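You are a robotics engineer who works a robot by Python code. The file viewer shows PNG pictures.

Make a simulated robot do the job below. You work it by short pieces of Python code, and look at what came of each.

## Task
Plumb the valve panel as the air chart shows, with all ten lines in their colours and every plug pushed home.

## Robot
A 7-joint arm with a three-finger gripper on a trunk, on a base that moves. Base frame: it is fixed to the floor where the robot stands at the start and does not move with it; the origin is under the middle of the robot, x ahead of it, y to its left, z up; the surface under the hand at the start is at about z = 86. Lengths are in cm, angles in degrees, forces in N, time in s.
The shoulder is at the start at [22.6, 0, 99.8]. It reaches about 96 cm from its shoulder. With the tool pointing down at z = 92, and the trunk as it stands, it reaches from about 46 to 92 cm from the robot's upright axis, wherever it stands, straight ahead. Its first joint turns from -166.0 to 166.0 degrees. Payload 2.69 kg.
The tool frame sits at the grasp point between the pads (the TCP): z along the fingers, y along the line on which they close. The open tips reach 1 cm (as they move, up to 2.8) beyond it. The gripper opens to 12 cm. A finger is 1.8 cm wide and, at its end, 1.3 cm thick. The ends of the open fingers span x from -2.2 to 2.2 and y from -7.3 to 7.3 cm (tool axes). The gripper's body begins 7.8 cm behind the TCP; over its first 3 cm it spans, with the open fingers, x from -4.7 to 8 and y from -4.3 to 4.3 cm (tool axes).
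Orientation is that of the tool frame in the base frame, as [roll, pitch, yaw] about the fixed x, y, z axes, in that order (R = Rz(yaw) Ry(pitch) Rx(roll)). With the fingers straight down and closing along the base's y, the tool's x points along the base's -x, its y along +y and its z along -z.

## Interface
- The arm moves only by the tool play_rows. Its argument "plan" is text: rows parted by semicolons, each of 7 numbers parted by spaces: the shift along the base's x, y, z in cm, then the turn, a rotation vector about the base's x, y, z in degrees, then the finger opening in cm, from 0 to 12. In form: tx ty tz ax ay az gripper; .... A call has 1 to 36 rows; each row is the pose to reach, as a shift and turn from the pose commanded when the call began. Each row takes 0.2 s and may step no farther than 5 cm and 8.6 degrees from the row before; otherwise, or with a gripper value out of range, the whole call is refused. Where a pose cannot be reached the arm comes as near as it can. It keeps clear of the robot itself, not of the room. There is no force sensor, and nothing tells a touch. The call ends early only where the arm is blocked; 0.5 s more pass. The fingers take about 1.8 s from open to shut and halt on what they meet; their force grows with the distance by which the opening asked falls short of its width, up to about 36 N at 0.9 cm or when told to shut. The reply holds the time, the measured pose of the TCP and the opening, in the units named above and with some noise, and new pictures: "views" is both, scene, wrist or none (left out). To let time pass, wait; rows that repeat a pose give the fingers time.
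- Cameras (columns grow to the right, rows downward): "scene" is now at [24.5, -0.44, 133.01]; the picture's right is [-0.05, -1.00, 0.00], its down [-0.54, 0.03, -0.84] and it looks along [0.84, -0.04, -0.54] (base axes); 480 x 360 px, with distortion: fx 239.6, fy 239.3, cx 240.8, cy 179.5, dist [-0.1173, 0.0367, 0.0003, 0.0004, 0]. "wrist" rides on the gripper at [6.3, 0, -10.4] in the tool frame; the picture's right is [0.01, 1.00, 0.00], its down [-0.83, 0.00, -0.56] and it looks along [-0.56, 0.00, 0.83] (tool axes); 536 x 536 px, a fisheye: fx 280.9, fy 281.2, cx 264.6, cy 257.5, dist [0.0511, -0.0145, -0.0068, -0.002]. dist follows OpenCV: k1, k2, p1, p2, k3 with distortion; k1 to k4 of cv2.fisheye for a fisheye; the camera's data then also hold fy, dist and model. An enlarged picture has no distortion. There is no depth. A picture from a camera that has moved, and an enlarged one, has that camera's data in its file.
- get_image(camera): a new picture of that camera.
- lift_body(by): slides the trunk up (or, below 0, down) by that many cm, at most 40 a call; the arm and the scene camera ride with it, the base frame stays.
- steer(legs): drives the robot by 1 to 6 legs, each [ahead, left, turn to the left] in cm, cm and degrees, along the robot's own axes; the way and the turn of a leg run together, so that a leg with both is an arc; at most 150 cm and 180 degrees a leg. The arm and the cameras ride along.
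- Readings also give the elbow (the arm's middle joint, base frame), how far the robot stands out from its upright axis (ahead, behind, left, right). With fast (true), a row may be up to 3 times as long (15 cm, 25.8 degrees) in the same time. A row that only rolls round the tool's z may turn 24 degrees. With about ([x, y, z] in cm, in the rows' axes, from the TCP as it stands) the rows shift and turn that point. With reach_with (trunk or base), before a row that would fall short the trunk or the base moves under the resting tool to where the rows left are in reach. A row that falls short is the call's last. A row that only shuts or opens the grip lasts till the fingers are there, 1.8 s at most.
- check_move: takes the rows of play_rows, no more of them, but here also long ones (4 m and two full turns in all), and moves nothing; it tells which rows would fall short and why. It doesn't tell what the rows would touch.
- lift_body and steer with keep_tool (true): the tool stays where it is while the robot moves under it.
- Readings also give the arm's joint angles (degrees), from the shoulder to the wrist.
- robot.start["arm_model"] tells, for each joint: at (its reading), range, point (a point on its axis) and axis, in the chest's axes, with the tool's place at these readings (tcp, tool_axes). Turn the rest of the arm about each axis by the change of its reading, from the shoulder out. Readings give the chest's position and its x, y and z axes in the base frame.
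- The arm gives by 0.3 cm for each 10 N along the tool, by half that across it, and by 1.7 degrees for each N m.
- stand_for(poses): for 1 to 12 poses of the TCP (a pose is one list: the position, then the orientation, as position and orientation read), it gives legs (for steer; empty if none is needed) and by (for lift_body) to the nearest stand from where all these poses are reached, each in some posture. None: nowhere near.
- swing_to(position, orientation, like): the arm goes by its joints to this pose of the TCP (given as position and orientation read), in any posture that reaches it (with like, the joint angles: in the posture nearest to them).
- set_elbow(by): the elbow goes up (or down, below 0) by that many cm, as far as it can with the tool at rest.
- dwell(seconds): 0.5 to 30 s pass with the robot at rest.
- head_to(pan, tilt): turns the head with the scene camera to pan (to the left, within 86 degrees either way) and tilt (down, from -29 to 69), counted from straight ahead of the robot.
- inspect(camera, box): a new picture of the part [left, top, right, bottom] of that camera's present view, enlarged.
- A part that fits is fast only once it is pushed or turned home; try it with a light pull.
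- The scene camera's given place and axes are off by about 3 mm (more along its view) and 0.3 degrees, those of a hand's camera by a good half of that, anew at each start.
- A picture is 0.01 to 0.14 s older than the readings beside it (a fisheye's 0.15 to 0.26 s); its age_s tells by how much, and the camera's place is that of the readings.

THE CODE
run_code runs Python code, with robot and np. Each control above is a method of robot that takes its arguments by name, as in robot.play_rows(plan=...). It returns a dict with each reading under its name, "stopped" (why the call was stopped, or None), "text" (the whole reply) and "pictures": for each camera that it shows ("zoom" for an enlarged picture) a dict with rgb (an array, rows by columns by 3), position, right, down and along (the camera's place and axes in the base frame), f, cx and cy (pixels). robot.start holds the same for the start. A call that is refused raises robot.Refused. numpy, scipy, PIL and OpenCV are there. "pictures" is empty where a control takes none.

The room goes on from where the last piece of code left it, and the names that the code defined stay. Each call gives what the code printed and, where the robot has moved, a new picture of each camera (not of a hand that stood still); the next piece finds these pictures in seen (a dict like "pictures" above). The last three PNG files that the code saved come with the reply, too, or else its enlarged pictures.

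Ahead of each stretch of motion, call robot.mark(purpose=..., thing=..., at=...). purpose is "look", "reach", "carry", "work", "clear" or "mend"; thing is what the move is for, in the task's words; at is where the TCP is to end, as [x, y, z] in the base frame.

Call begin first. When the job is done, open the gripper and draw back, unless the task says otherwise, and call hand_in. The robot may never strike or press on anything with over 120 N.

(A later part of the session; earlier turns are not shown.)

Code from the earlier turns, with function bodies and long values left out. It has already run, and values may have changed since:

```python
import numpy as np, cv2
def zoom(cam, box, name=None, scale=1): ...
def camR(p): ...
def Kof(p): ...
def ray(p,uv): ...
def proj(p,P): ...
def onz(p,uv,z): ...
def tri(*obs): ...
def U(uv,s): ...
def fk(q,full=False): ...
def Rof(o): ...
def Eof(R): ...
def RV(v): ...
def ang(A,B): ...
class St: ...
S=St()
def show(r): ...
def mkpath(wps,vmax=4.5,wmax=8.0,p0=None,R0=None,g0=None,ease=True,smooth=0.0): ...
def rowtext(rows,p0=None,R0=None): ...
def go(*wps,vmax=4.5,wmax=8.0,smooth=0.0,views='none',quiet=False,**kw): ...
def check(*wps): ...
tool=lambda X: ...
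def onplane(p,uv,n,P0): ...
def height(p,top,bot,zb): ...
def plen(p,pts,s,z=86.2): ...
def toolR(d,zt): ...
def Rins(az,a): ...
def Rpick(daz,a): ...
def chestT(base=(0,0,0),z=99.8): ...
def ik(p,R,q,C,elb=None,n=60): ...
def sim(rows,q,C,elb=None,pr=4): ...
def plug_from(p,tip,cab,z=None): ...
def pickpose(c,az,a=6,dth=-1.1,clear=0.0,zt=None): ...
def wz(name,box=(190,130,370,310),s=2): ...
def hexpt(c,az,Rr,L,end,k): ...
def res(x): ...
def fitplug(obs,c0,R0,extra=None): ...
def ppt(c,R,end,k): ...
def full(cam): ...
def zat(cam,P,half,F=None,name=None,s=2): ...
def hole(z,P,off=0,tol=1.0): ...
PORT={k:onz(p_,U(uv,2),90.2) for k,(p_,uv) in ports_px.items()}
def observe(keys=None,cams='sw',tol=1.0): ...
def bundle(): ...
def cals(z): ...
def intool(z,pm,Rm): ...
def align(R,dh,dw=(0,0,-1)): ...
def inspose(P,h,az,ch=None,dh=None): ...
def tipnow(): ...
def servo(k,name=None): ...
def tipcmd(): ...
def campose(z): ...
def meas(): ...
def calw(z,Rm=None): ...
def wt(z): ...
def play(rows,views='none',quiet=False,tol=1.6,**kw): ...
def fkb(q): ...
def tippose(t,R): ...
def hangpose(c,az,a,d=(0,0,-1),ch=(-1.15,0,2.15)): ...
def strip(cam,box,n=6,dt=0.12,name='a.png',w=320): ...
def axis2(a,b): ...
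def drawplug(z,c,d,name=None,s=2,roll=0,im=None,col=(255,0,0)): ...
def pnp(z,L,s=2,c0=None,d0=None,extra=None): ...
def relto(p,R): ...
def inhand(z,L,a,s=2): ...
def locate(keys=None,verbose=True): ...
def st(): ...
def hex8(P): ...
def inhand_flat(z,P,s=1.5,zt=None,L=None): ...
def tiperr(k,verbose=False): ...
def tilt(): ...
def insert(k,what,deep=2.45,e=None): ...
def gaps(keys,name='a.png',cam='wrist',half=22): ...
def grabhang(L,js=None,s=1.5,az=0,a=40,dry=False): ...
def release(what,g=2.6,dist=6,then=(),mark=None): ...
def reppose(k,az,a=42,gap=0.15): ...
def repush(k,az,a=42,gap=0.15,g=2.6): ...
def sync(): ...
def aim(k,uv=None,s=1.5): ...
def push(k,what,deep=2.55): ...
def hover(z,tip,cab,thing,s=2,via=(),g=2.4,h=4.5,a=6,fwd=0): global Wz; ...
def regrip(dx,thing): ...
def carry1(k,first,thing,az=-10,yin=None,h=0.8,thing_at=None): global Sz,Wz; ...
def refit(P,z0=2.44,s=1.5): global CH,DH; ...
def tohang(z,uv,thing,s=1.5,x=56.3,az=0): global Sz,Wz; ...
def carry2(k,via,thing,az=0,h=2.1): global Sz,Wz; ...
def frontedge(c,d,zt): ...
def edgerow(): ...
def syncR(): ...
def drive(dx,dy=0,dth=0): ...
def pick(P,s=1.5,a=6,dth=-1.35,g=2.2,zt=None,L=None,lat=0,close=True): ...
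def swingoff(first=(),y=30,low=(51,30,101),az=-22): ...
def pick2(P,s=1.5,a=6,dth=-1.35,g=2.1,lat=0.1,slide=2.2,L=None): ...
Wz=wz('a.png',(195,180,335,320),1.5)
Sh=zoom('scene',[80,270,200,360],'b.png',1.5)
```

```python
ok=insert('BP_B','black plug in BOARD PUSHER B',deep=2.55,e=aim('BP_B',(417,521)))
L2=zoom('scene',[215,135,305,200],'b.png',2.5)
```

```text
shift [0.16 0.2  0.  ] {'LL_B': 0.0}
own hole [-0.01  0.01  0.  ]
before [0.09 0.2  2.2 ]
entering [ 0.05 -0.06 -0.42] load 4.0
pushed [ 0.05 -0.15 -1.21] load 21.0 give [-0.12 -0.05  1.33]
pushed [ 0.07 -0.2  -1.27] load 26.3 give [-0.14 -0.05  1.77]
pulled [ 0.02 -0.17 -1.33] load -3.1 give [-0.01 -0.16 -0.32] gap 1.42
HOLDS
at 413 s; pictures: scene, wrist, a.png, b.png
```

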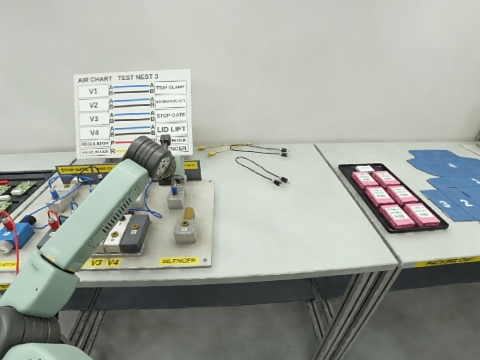

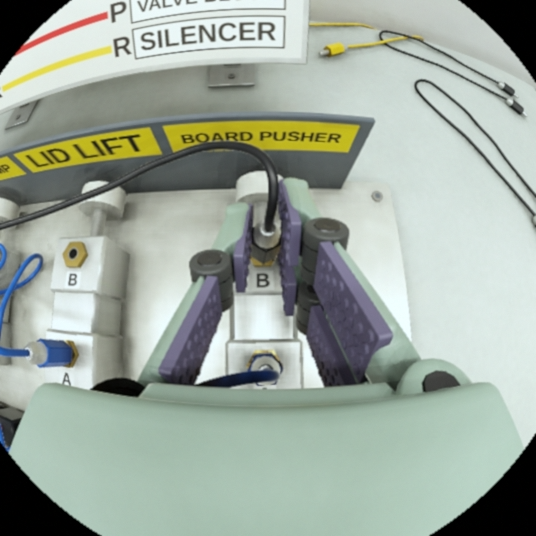

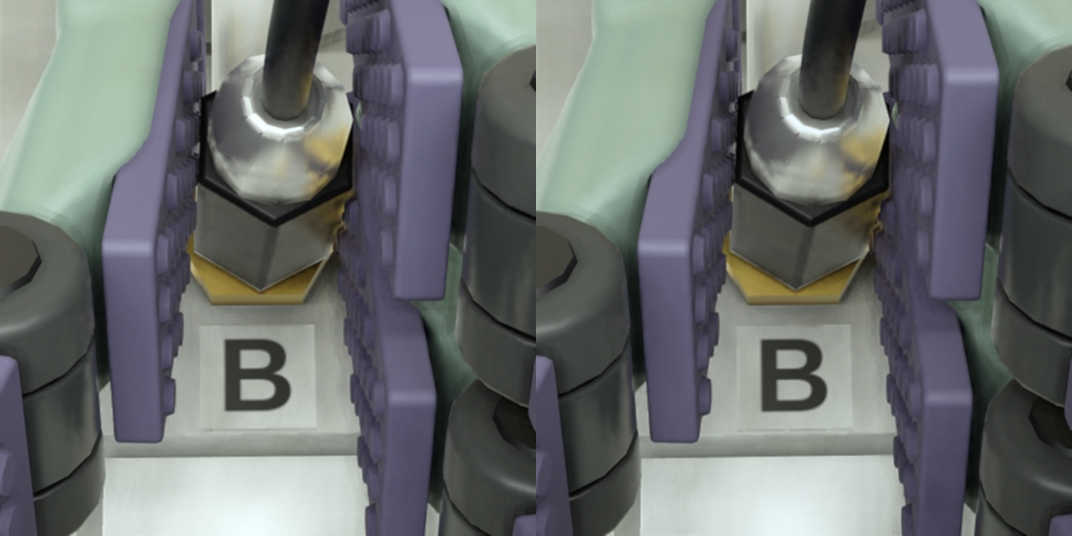

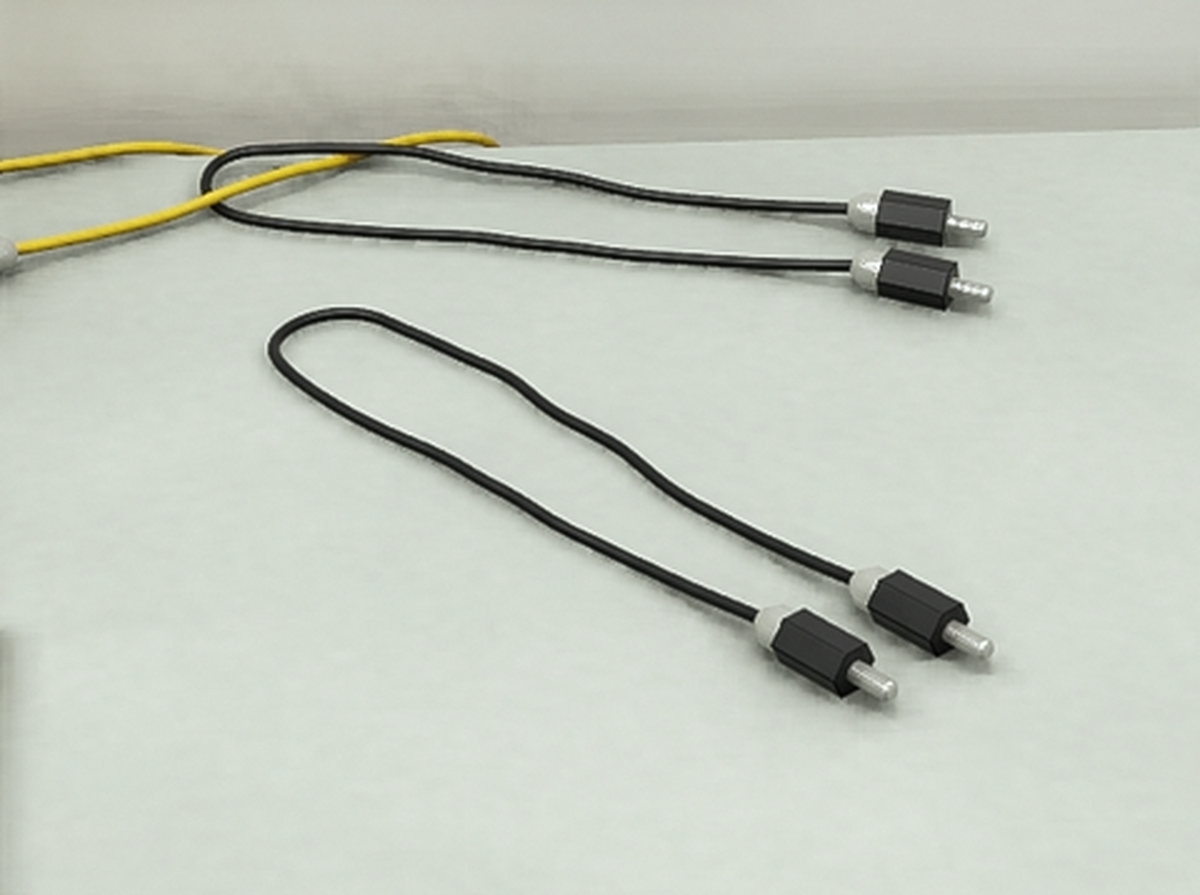

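```python
zc=cals(L2); O={}
for k,(t,c) in {'f1':((894,690),(758,617)),'f2':((991,650),(852,578))}.items():
    cc,az,L=plug_from(zc,U(t,2.5),U(c,2.5)); print(k,cc,round(az,1),round(L,2)); O[k]=(cc,az)
d=np.array([np.cos(np.radians(O['f1'][1])),np.sin(np.radians(O['f1'][1])),0]); v=O['f2'][0]-O['f1'][0]; print(v@d,np.cross(d,v))
```

```text
f1 [ 91.35 -15.54  86.69] -140.5 4.53
f2 [ 93.05 -18.35  86.69] -140.7 4.62
0.47233006970424735 [0.   0.   3.25]
at 413 s; pictures: none, as the robot has not moved
```

```python
release('black plug in BOARD PUSHER B',g=2.3,dist=7)
hover(cals(L2),(991,650),(852,578),'third black line',s=2.5,via=[((79,6,108),Rins(-3,58),2.2),((81,-8,105),Rpick(200,0),2.1)],g=2.1,fwd=8)
Sz=zoom('scene',[0,165,210,320],'b.png',2.2)
```

```text
plug [ 93.05 -18.35  86.69] -140.7 4.62
t 417.4 pos [86.32, -17.22, 97.92] ori [-179.9, 6.1, 39.4] gap 2.15 
 q [-3.3, 106.9, 81.7, 32.8, 81.5, 110.7, -72.3] elb [57.13, -1.29, 109.56] base [0.05, -0.12, 0.5] chest [12.57, 0.04, 98.52] stop None
 err [-0.04  0.06 -0.02] 0.19
chest [20.52, 0.13, 98.61] heading 0.31 stop None pos [94.0, -17.17, 97.92] elbow [64.99, -0.96, 109.46]
at 420 s; pictures: scene, wrist, a.png, b.png
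```

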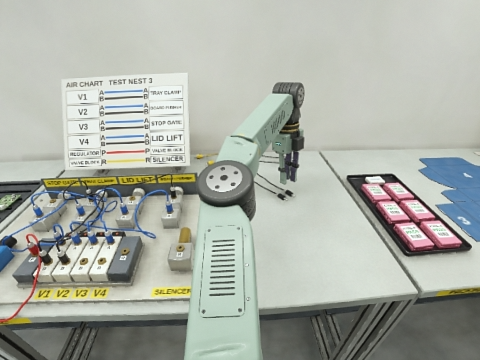

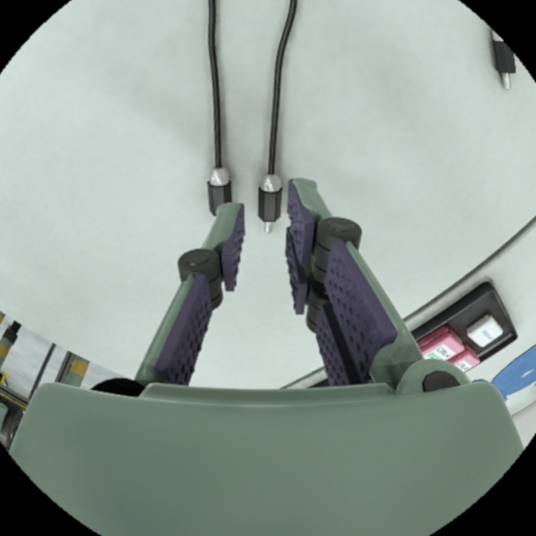

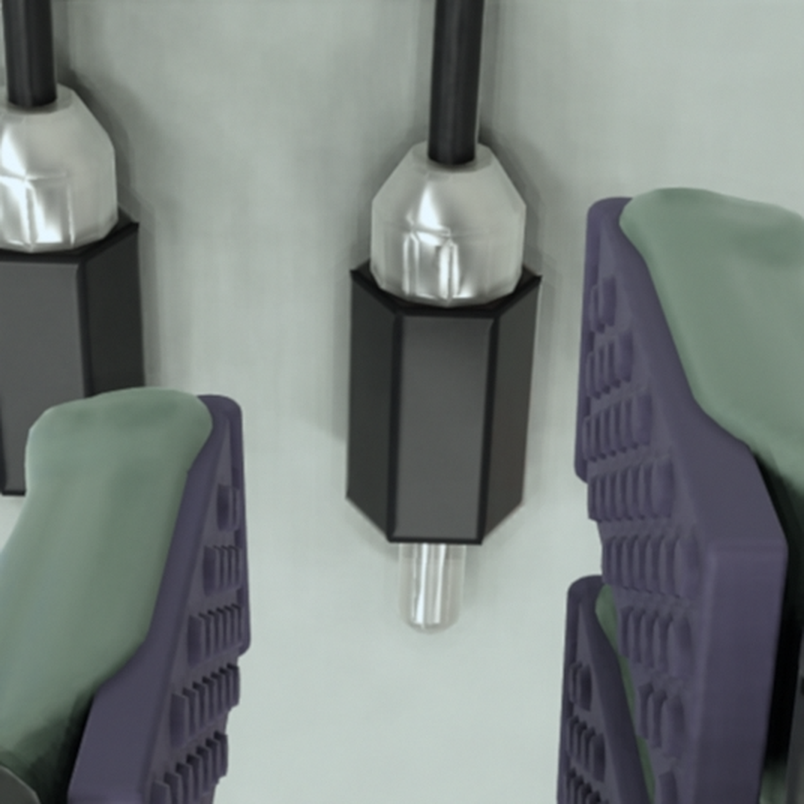

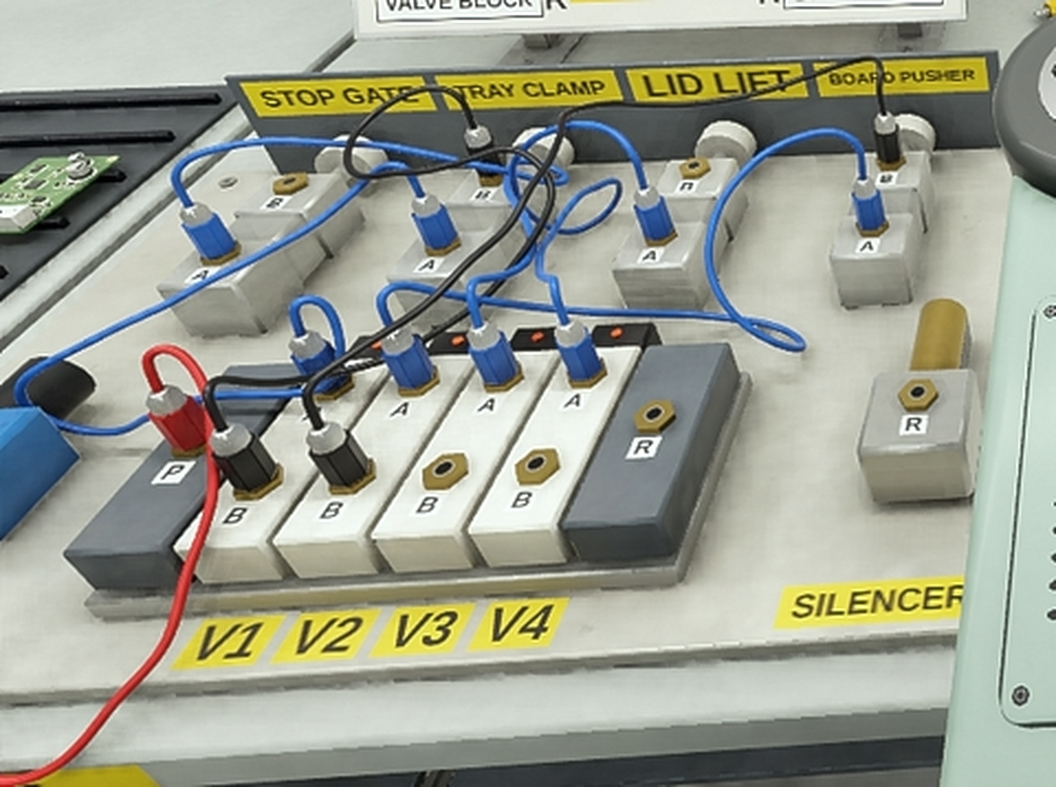

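```python
pick([(351,270),(398,313),(495,316),(541,277),(346,497),(388,543),(482,545),(523,502)],g=2.1)
```

```text
fit [ 93.41 -18.42  86.67] axis [-0.79, -0.612, -0.02] res 2.0 sd [0.01 0.01 0.02 0.48 0.43 0.22]
off [-0.2  -0.2  -0.16]
row 617.25 give [0.13 0.05 0.34] z 89.08
gap 1.63 615.75
at 422 s; pictures: scene, wrist, a.png
```

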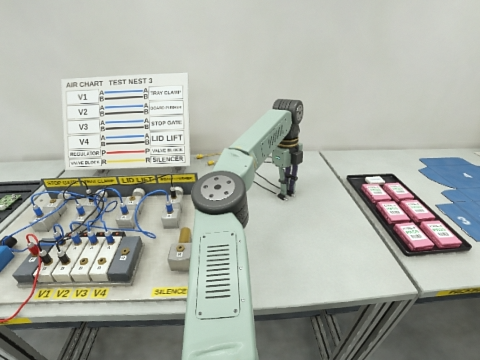

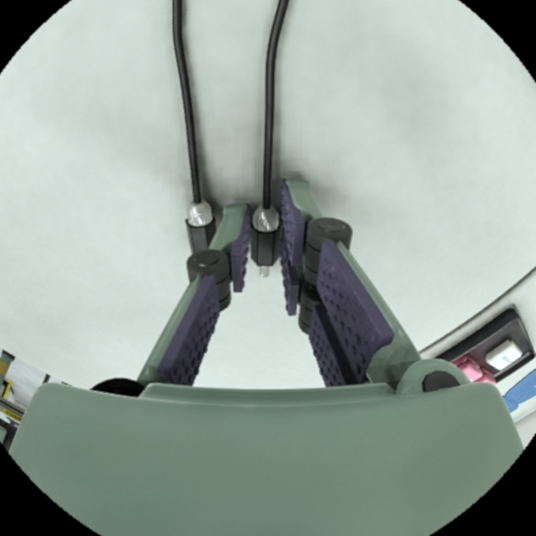

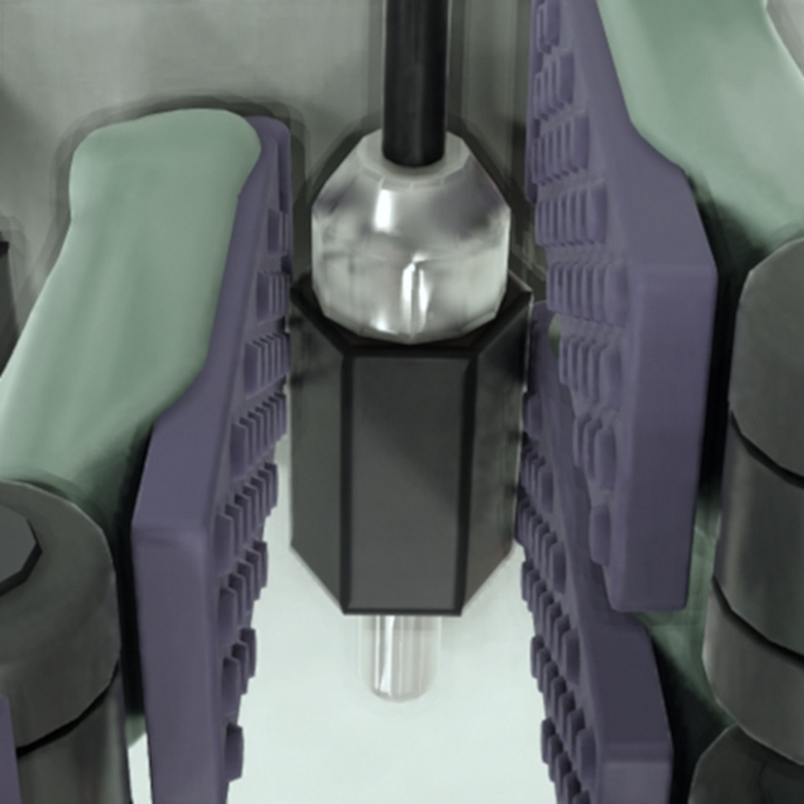

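```python
refit([(290,290),(347,354),(474,355),(534,291),(290,545),(343,614),(462,615),(516,545)])
robot.mark(purpose='carry',thing='third black line to V3 B',at=inspose(PORT['V3B'],-1.3,-10)[0].round(1).tolist())
go((S.p+[-2,0,6],None,0),((84,-18,112),Rins(-15,62),0),smooth=1,vmax=3.8)
drive(-8)
swingoff([((70,-10,124),Rins(-35,45),0)],y=24,low=(51,24,101),az=-24)
Sz=zoom('scene',[20,190,240,360],'b.png',2); Wz=wz('a.png',(165,130,365,330),1.2)
```

```text
fit [-1.32  0.02  2.44] axis [-0.992, -0.018, 0.122] res 3.5 sd [0.01 0.   0.   0.39 0.2  0.19]
t 424.4 pos [83.88, -18.02, 112.05] ori [-180.0, -27.9, -15.0] gap 1.63 
 q [-30.1, 115.8, 62.5, 87.5, 85.3, 98.2, -48.2] elb [59.41, 13.47, 115.51] base [7.59, -0.27, 0.3] chest [20.55, -0.04, 98.71] stop None
 err [-0.12 -0.02  0.05] 0.1
chest [12.36, -0.0, 98.6] heading 0.31 stop None pos [75.91, -18.24, 112.12] elbow [51.54, 13.49, 116.0]
t 432.1 pos [50.93, 23.93, 100.93] ori [-179.7, -82.6, -24.4] gap 1.63 
 q [-81.7, 32.2, 4.6, 133.9, 79.3, 97.9, 14.3] elb [25.73, 21.9, 70.19] base [0.06, 0.1, 0.4] chest [12.56, 0.04, 98.69] stop None
 err [-0.07 -0.07 -0.07] 0.41
at 432 s; pictures: scene, wrist, b.png, a.png
```

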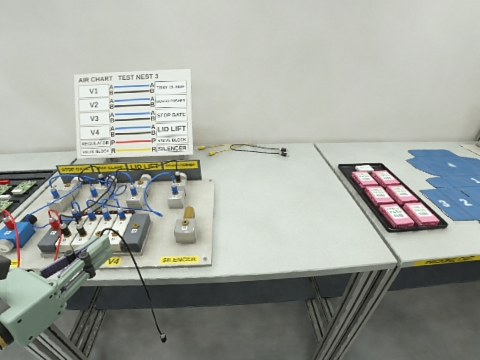

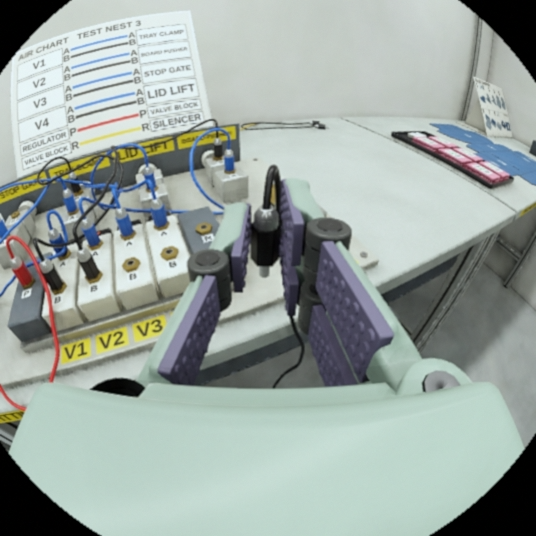

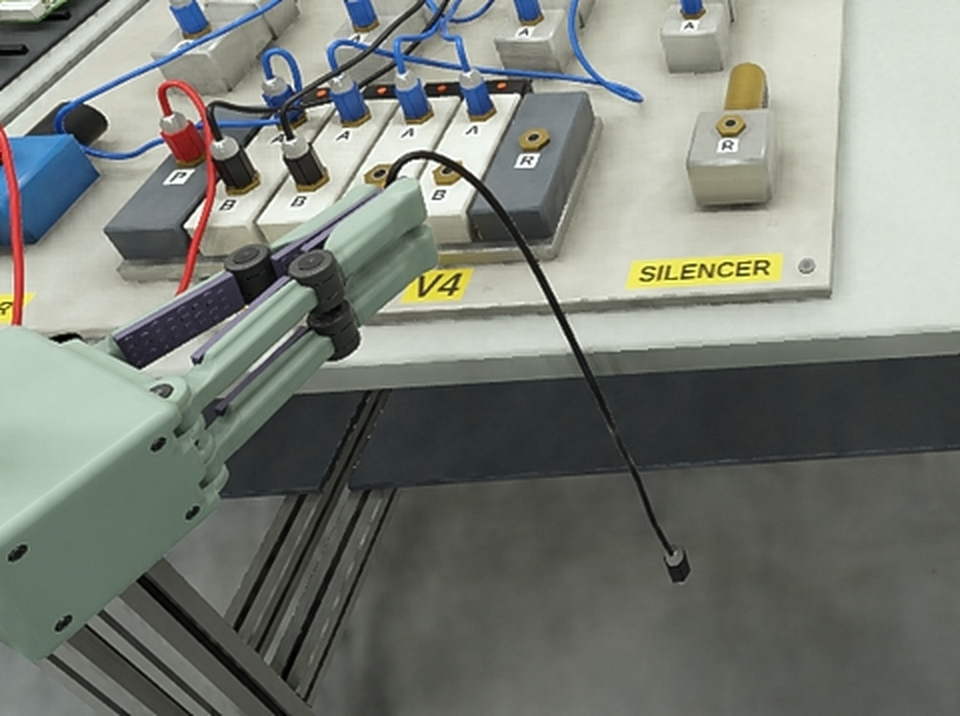

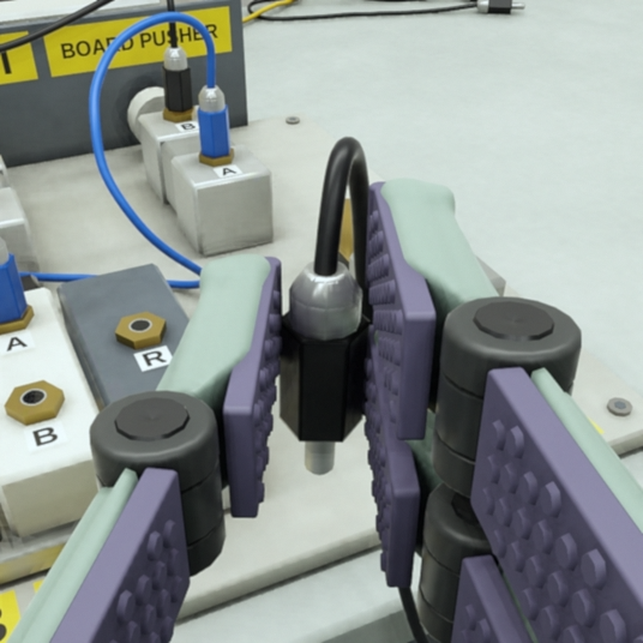

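```python
p,R=inspose(PORT['V3B'],0.8,-10)
go((p+[-3,-8,1.8],R,0),(p+[-0.5,-4.5,0.3],R,0),(p,R,0),smooth=0.8,vmax=2.4)
Wz=wz('a.png',(195,180,335,320),1.5); print(proj(calw(Wz),PORT['V3B'])*1.5); Sz=zoom('scene',[40,190,190,300],'b.png',2)
```

```text
t 437.3 pos [62.82, 32.43, 96.15] ori [171.7, -82.7, -1.8] gap 1.63 
 q [-73.9, 29.4, 11.0, 123.2, 104.4, 84.8, 24.4] elb [28.82, 19.99, 68.61] base [0.06, 0.1, 0.4] chest [12.57, 0.04, 98.68] stop None
 err [ 0.03 -0.09  0.09] 0.21
[399.4 589.8]
at 438 s; pictures: scene, wrist, a.png, b.png
```

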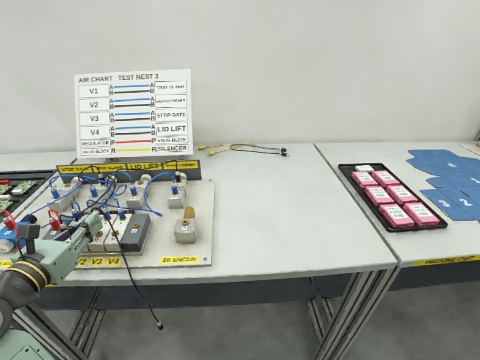

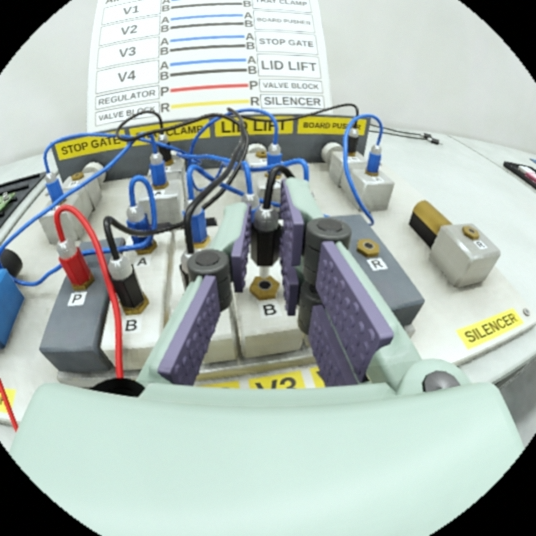

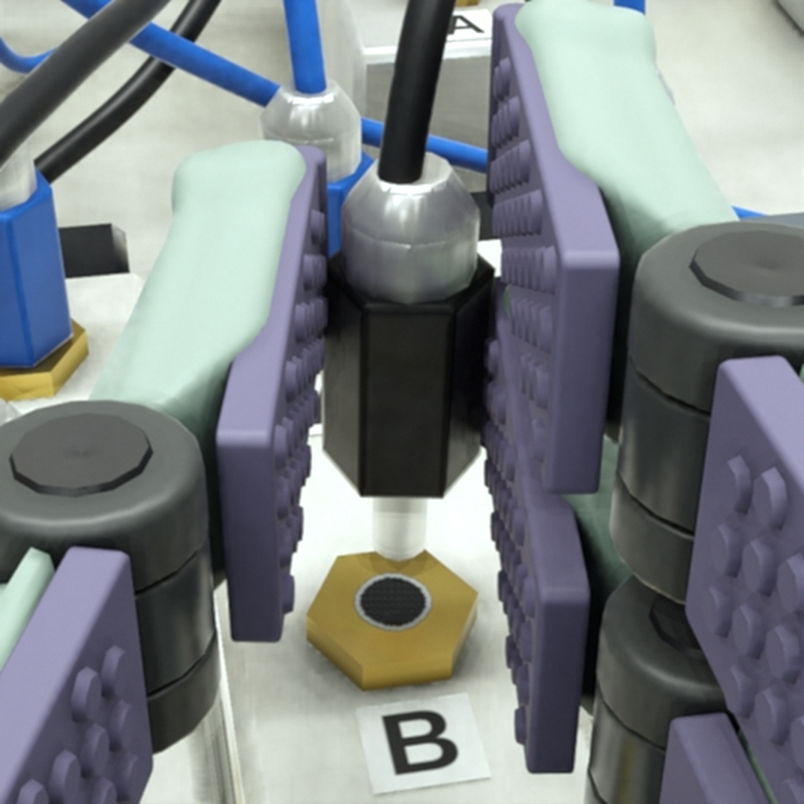

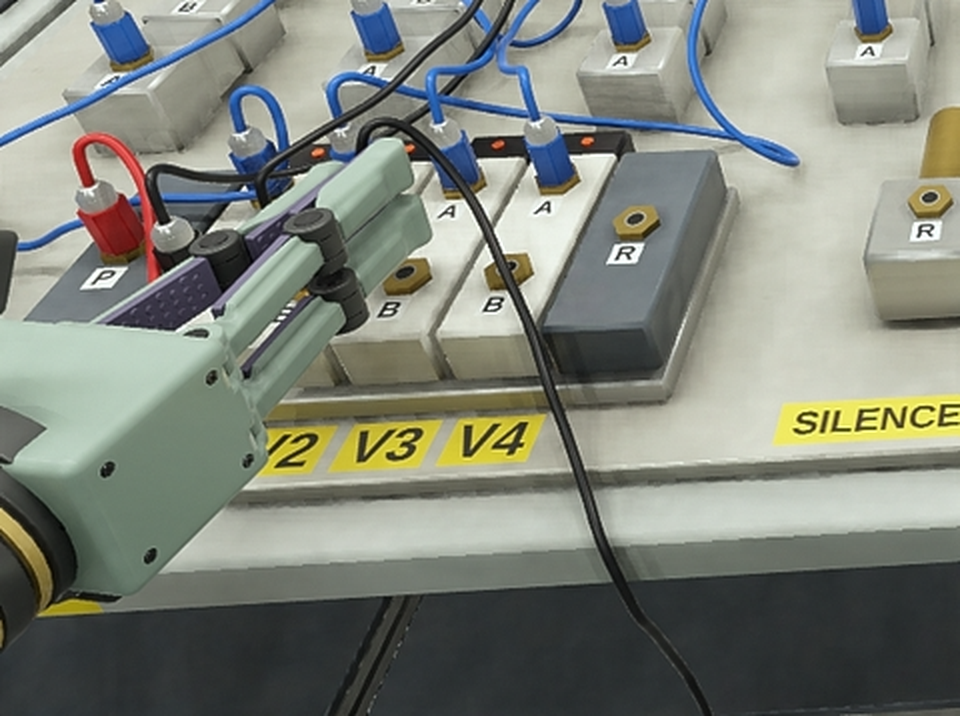

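```python
ok=insert('V3B','black plug in V3 B',deep=2.65,e=aim('V3B',(393,601)))
```

```text
shift [ 0.1  -0.02  0.05] {'V3B': 0.0, 'R': 0.01, 'SIL': 0.03}
own hole [-0.01  0.07  0.  ]
before [ 0.08 -0.06  0.81]
entering [-0.07  0.01 -0.25] load 3.6
pushed [ 0.04 -0.08 -1.29] load 20.1 give [-0.22 -0.12  1.12]
pulled [-0.09 -0.   -1.24] load -0.4 give [-0.07 -0.08 -0.33] gap 1.63
HOLDS
at 443 s; pictures: scene, wrist, a.png
```

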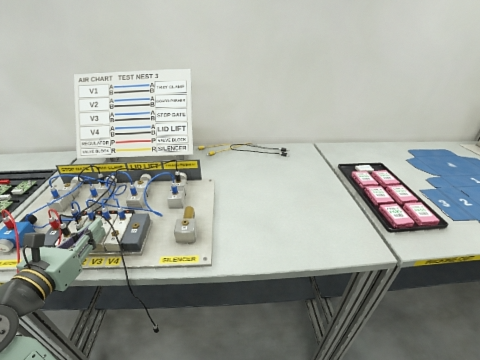

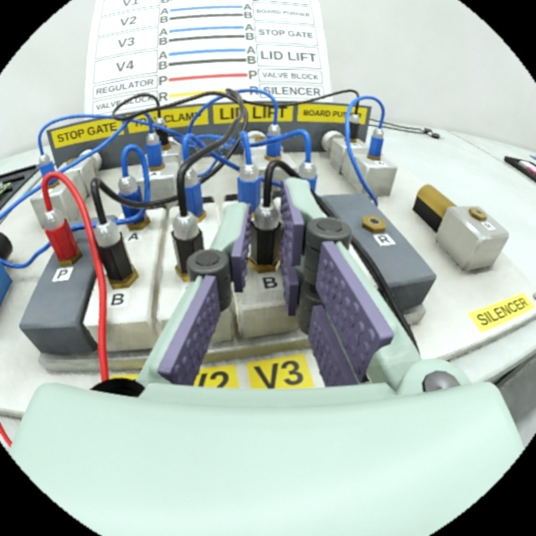

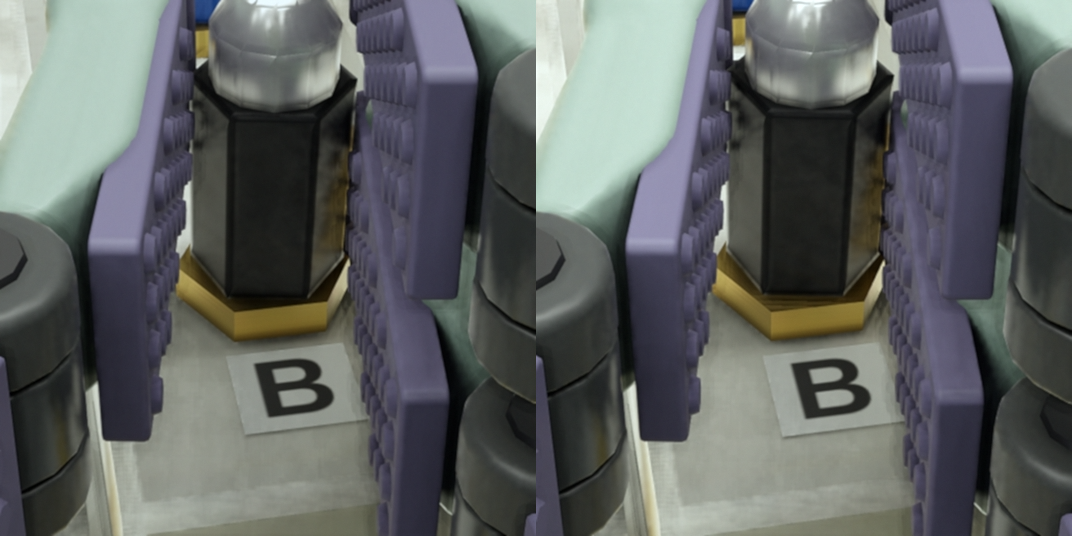

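```python
release('black plug in V3 B',g=2.3,dist=6)
gaps(['V1B','V3B','V2B'],'a.png')
Sh=zoom('scene',[90,270,210,360],'b.png',1.5)
```

```text
at 445 s; pictures: scene, wrist, a.png, b.png
```

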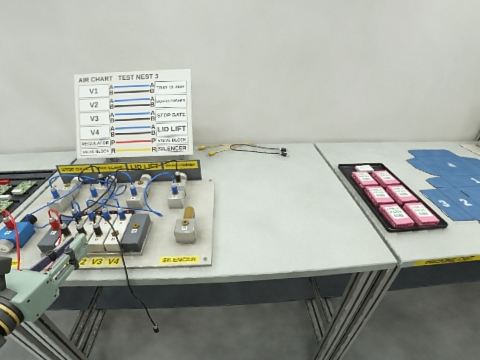

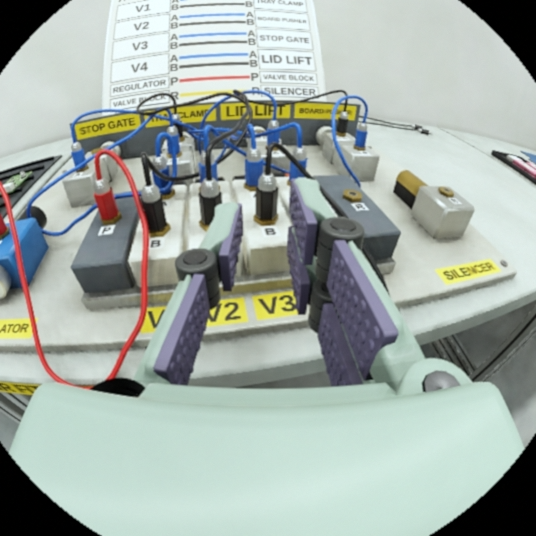

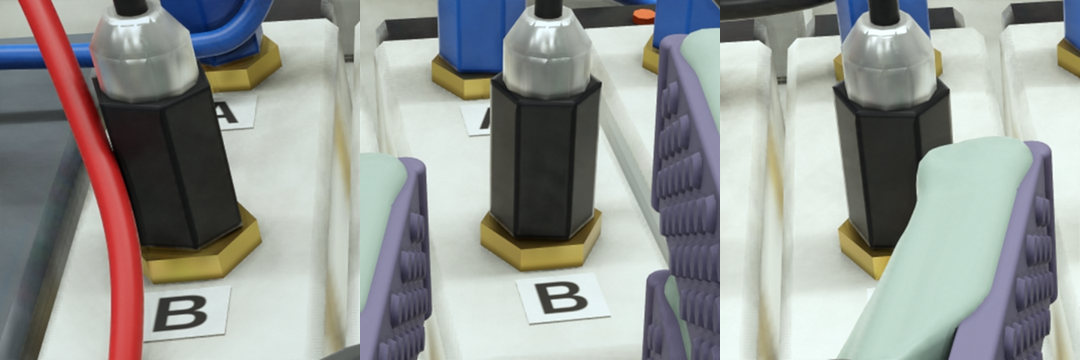

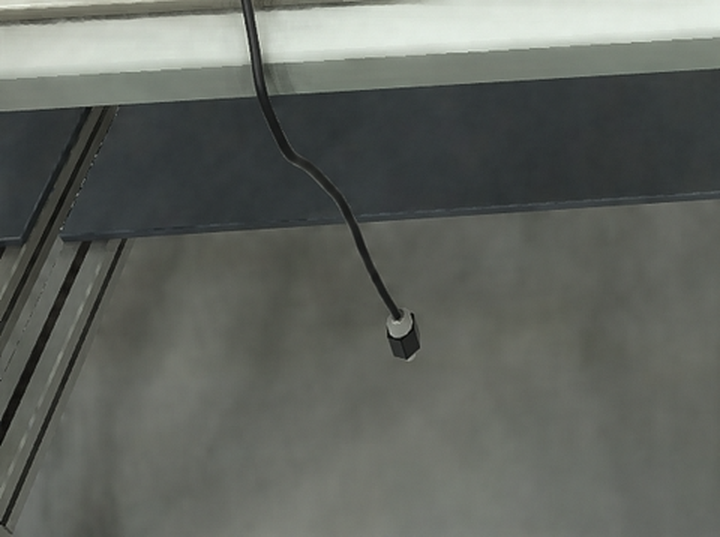

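```python
tohang(Sh,(404,338),'third black line, hanging plug',az=-12,x=55.6)
```

```text
guess [55.6  22.1  62.69]
t 448.0 pos [49.95, 23.07, 69.16] ori [179.7, -49.7, -11.9] gap 4.51 
 q [-100.3, -6.8, 29.7, 138.7, 128.3, 113.7, 53.1] elb [24.52, -1.02, 62.59] base [0.06, 0.1, 0.4] chest [12.39, 0.13, 98.71] stop None
 err [-0.29 -0.17  0.02] 0.38
at 448 s; pictures: scene, wrist, a.png, b.png
```

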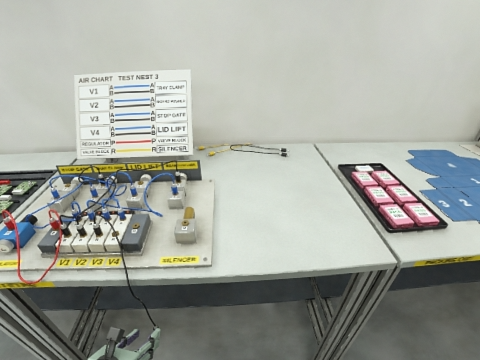

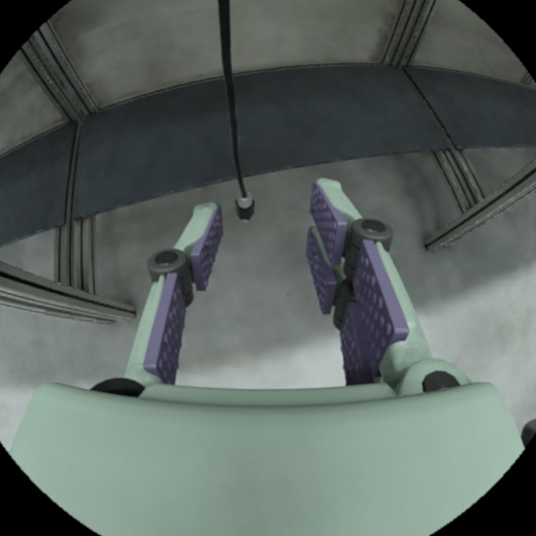

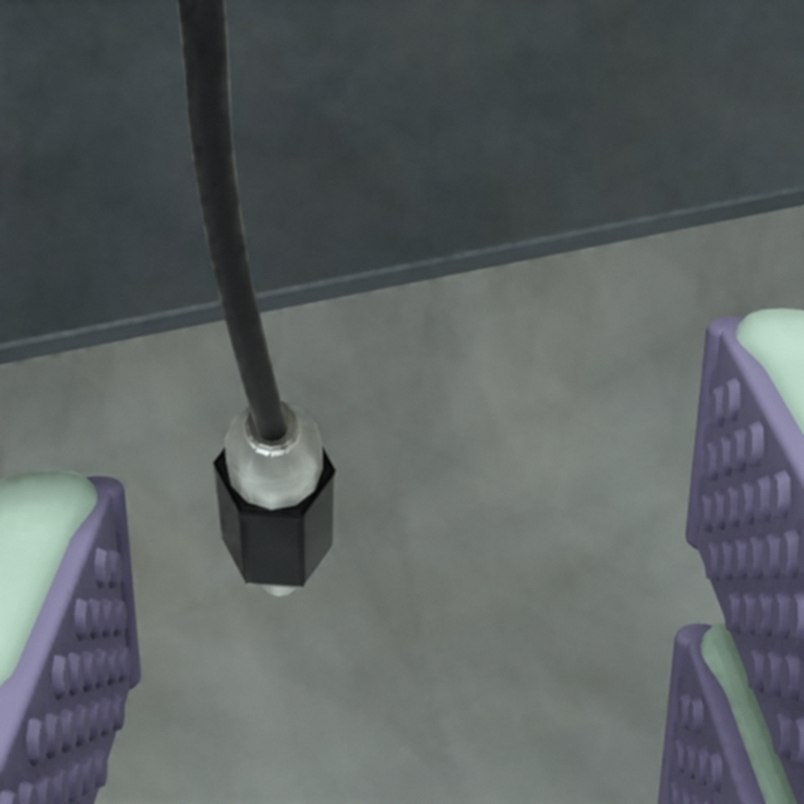

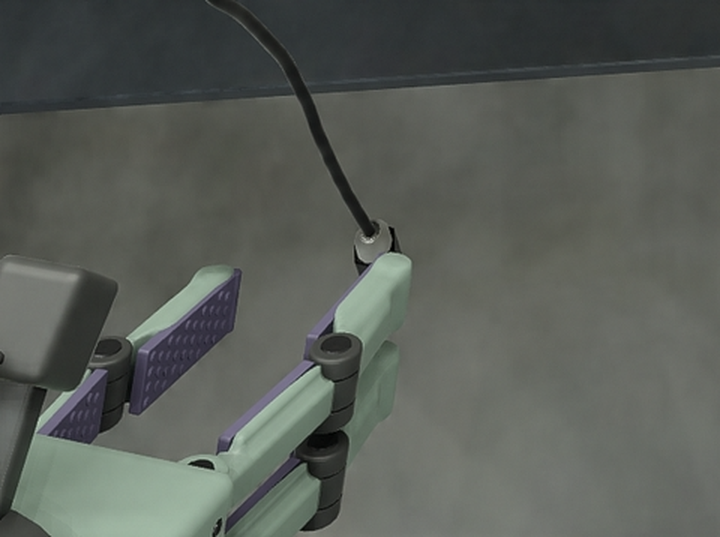

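```python
grabhang(hex8([(214,463),(240,512),(303,515),(336,470),(222,537),(245,583),(303,586),(333,542)])+[(-2.15,None,(271,425))],(371,233),az=-12)
```

```text
fit [57.26 23.27 58.66] axis [-0.01, 0.045, -0.999] res 1.0 sd [0.1  0.01 0.21 0.32 0.45 0.63]
fit [57.24 23.27 58.7 ] axis [-0.01, 0.045, -0.999] res 1.4 sd [0.08 0.01 0.18 0.32 0.42 0.63]
gap 1.62 [-93.3, -11.0, 31.9, 127.7, 139.4, 98.1, 62.6]
at 451 s; pictures: scene, wrist, a.png
```

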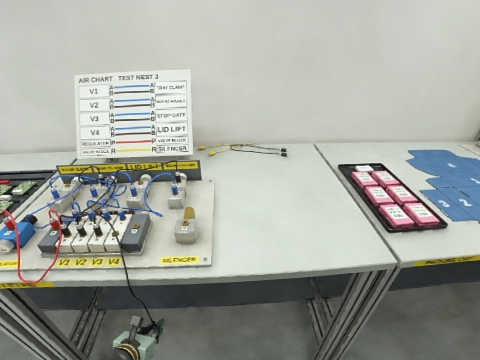

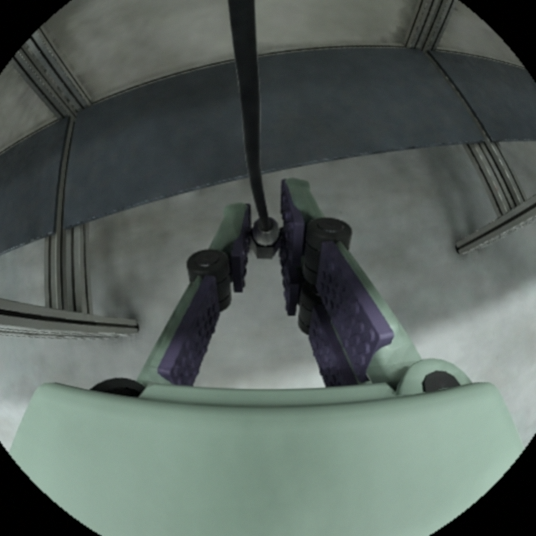

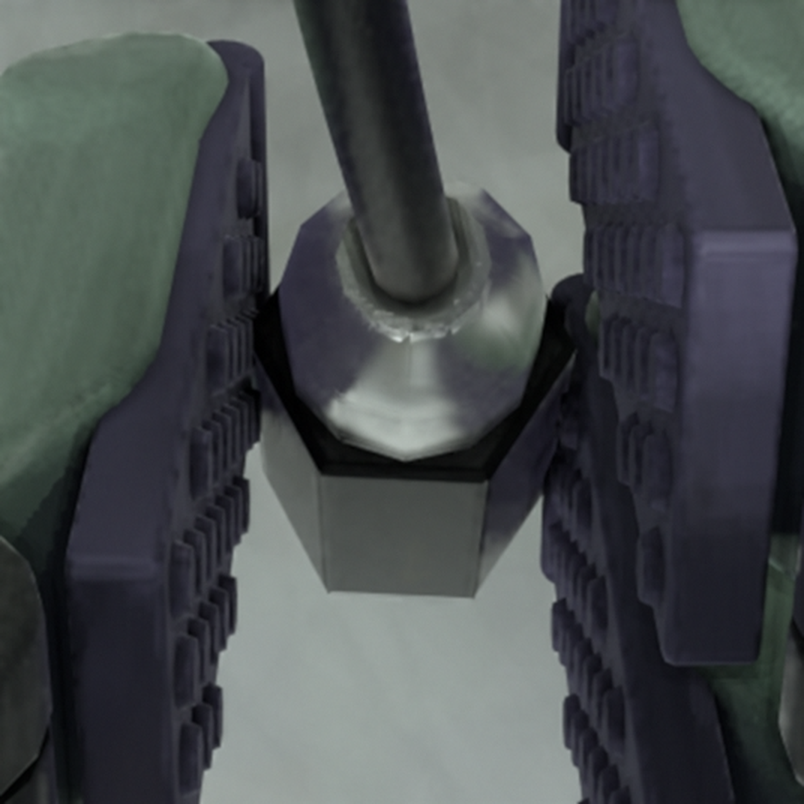

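```python
CH,DH=inhand(Wz,hex8([(252,338),(319,476),(490,482),(578,349),None,(327,592),(475,598),None])+[(-2.15,None,(414,256))],40,1.5)
carry2('SG_B',[(52,33,106),(68,36,121),(82,45,119),(85.5,51.5,110)],'third black line to STOP GATE B',az=10)
print(proj(calw(Wz),PORT['SG_B'])*1.5)
```

```text
fit [-1.12  0.03  2.25] axis [-0.759, -0.007, 0.651] res 3.3 sd [0.03 0.   0.05 0.29 0.21 0.17]
a 40.6 finger corner along plug 1.13 tip [-2.94  0.01  3.81]
t 457.0 pos [85.5, 52.37, 98.02] ori [179.7, -49.2, 10.3] gap 1.62 
 q [-66.2, 87.8, 52.3, 47.9, 105.8, 67.8, 15.5] elb [39.41, 32.03, 99.62] base [0.06, 0.1, 0.4] chest [12.4, 0.13, 98.72] stop None
 err [-0.21 -0.02 -0.04] 0.31
[413.48 468.29]
at 457 s; pictures: scene, wrist, a.png, b.png
```

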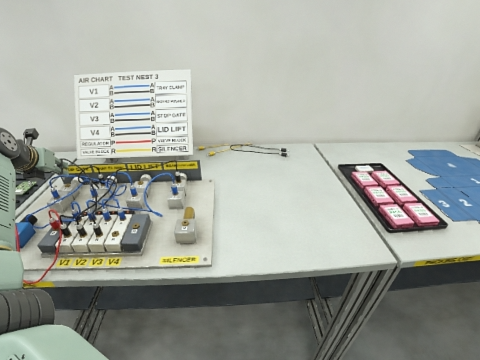

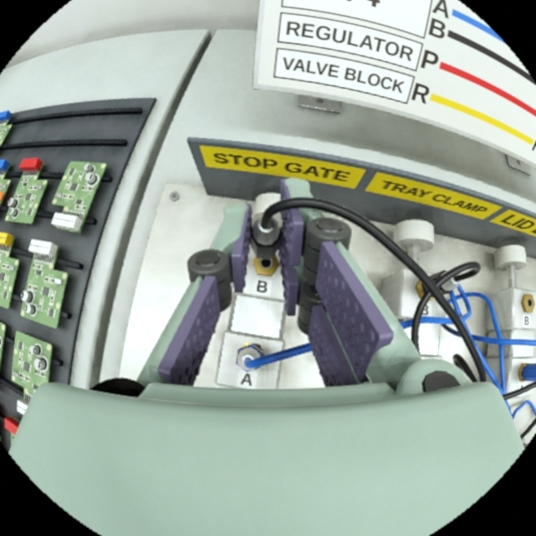

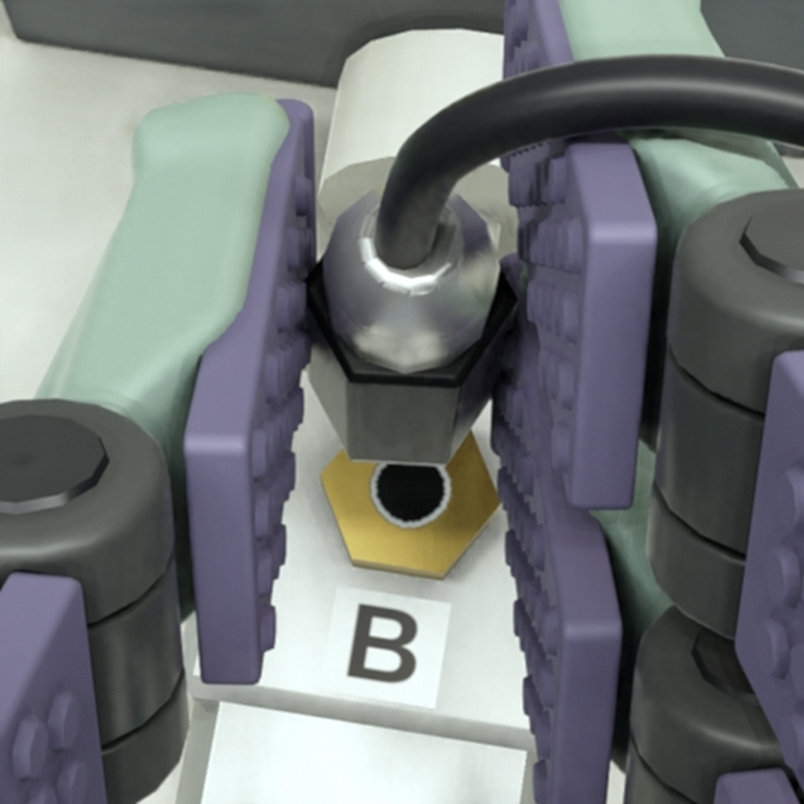

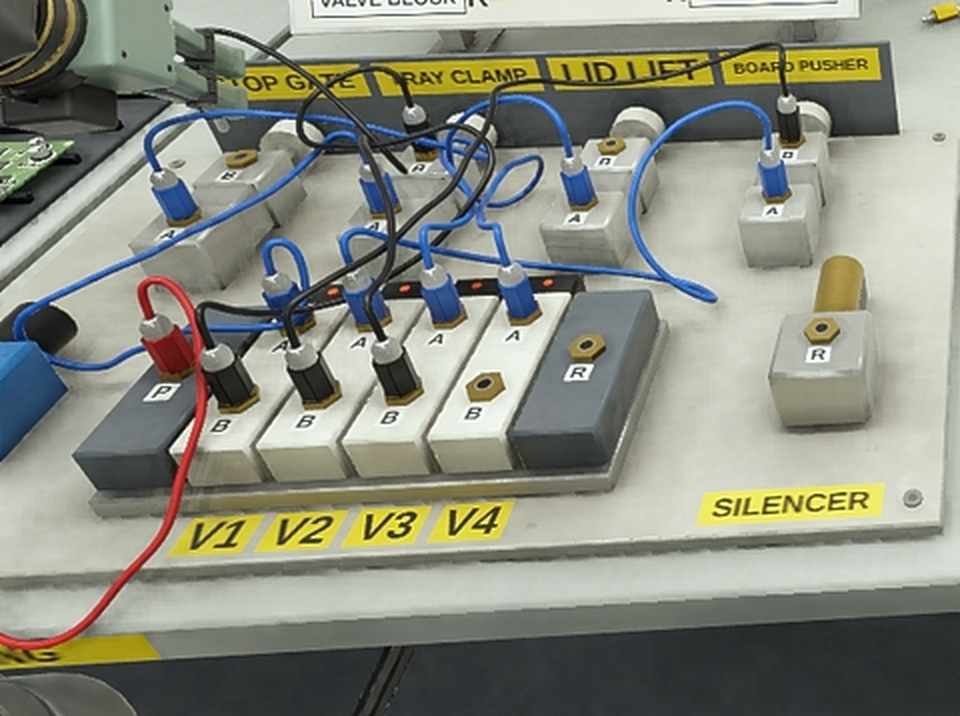

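```python
e=aim('SG_B',(411,487)); print(e, tiperr('SG_B',True))
if np.hypot(e[0],e[1])<0.4 and abs(e[2]-2.1)<0.35:
    ok=insert('SG_B','black plug in STOP GATE B',deep=2.6,e=e)
L2=zoom('scene',[190,132,300,175],'b.png',2.5)
```

```text
own hole [-0.2  -0.01  0.  ]
no ports seen
[-0.04  0.1   2.13] [-0.04  0.1   2.13]
before [-0.04  0.1   2.13]
no ports seen
entering [ 0.08 -0.08 -0.46] load 5.8
no ports seen
pushed [ 0.06 -0.04 -1.42] load 21.9 give [-0.14 -0.13  1.21]
no ports seen
pulled [-0.04 -0.03 -1.32] load 0.5 give [-0.05 -0.06 -0.42] gap 1.62
HOLDS
at 462 s; pictures: scene, wrist, a.png, b.png
```

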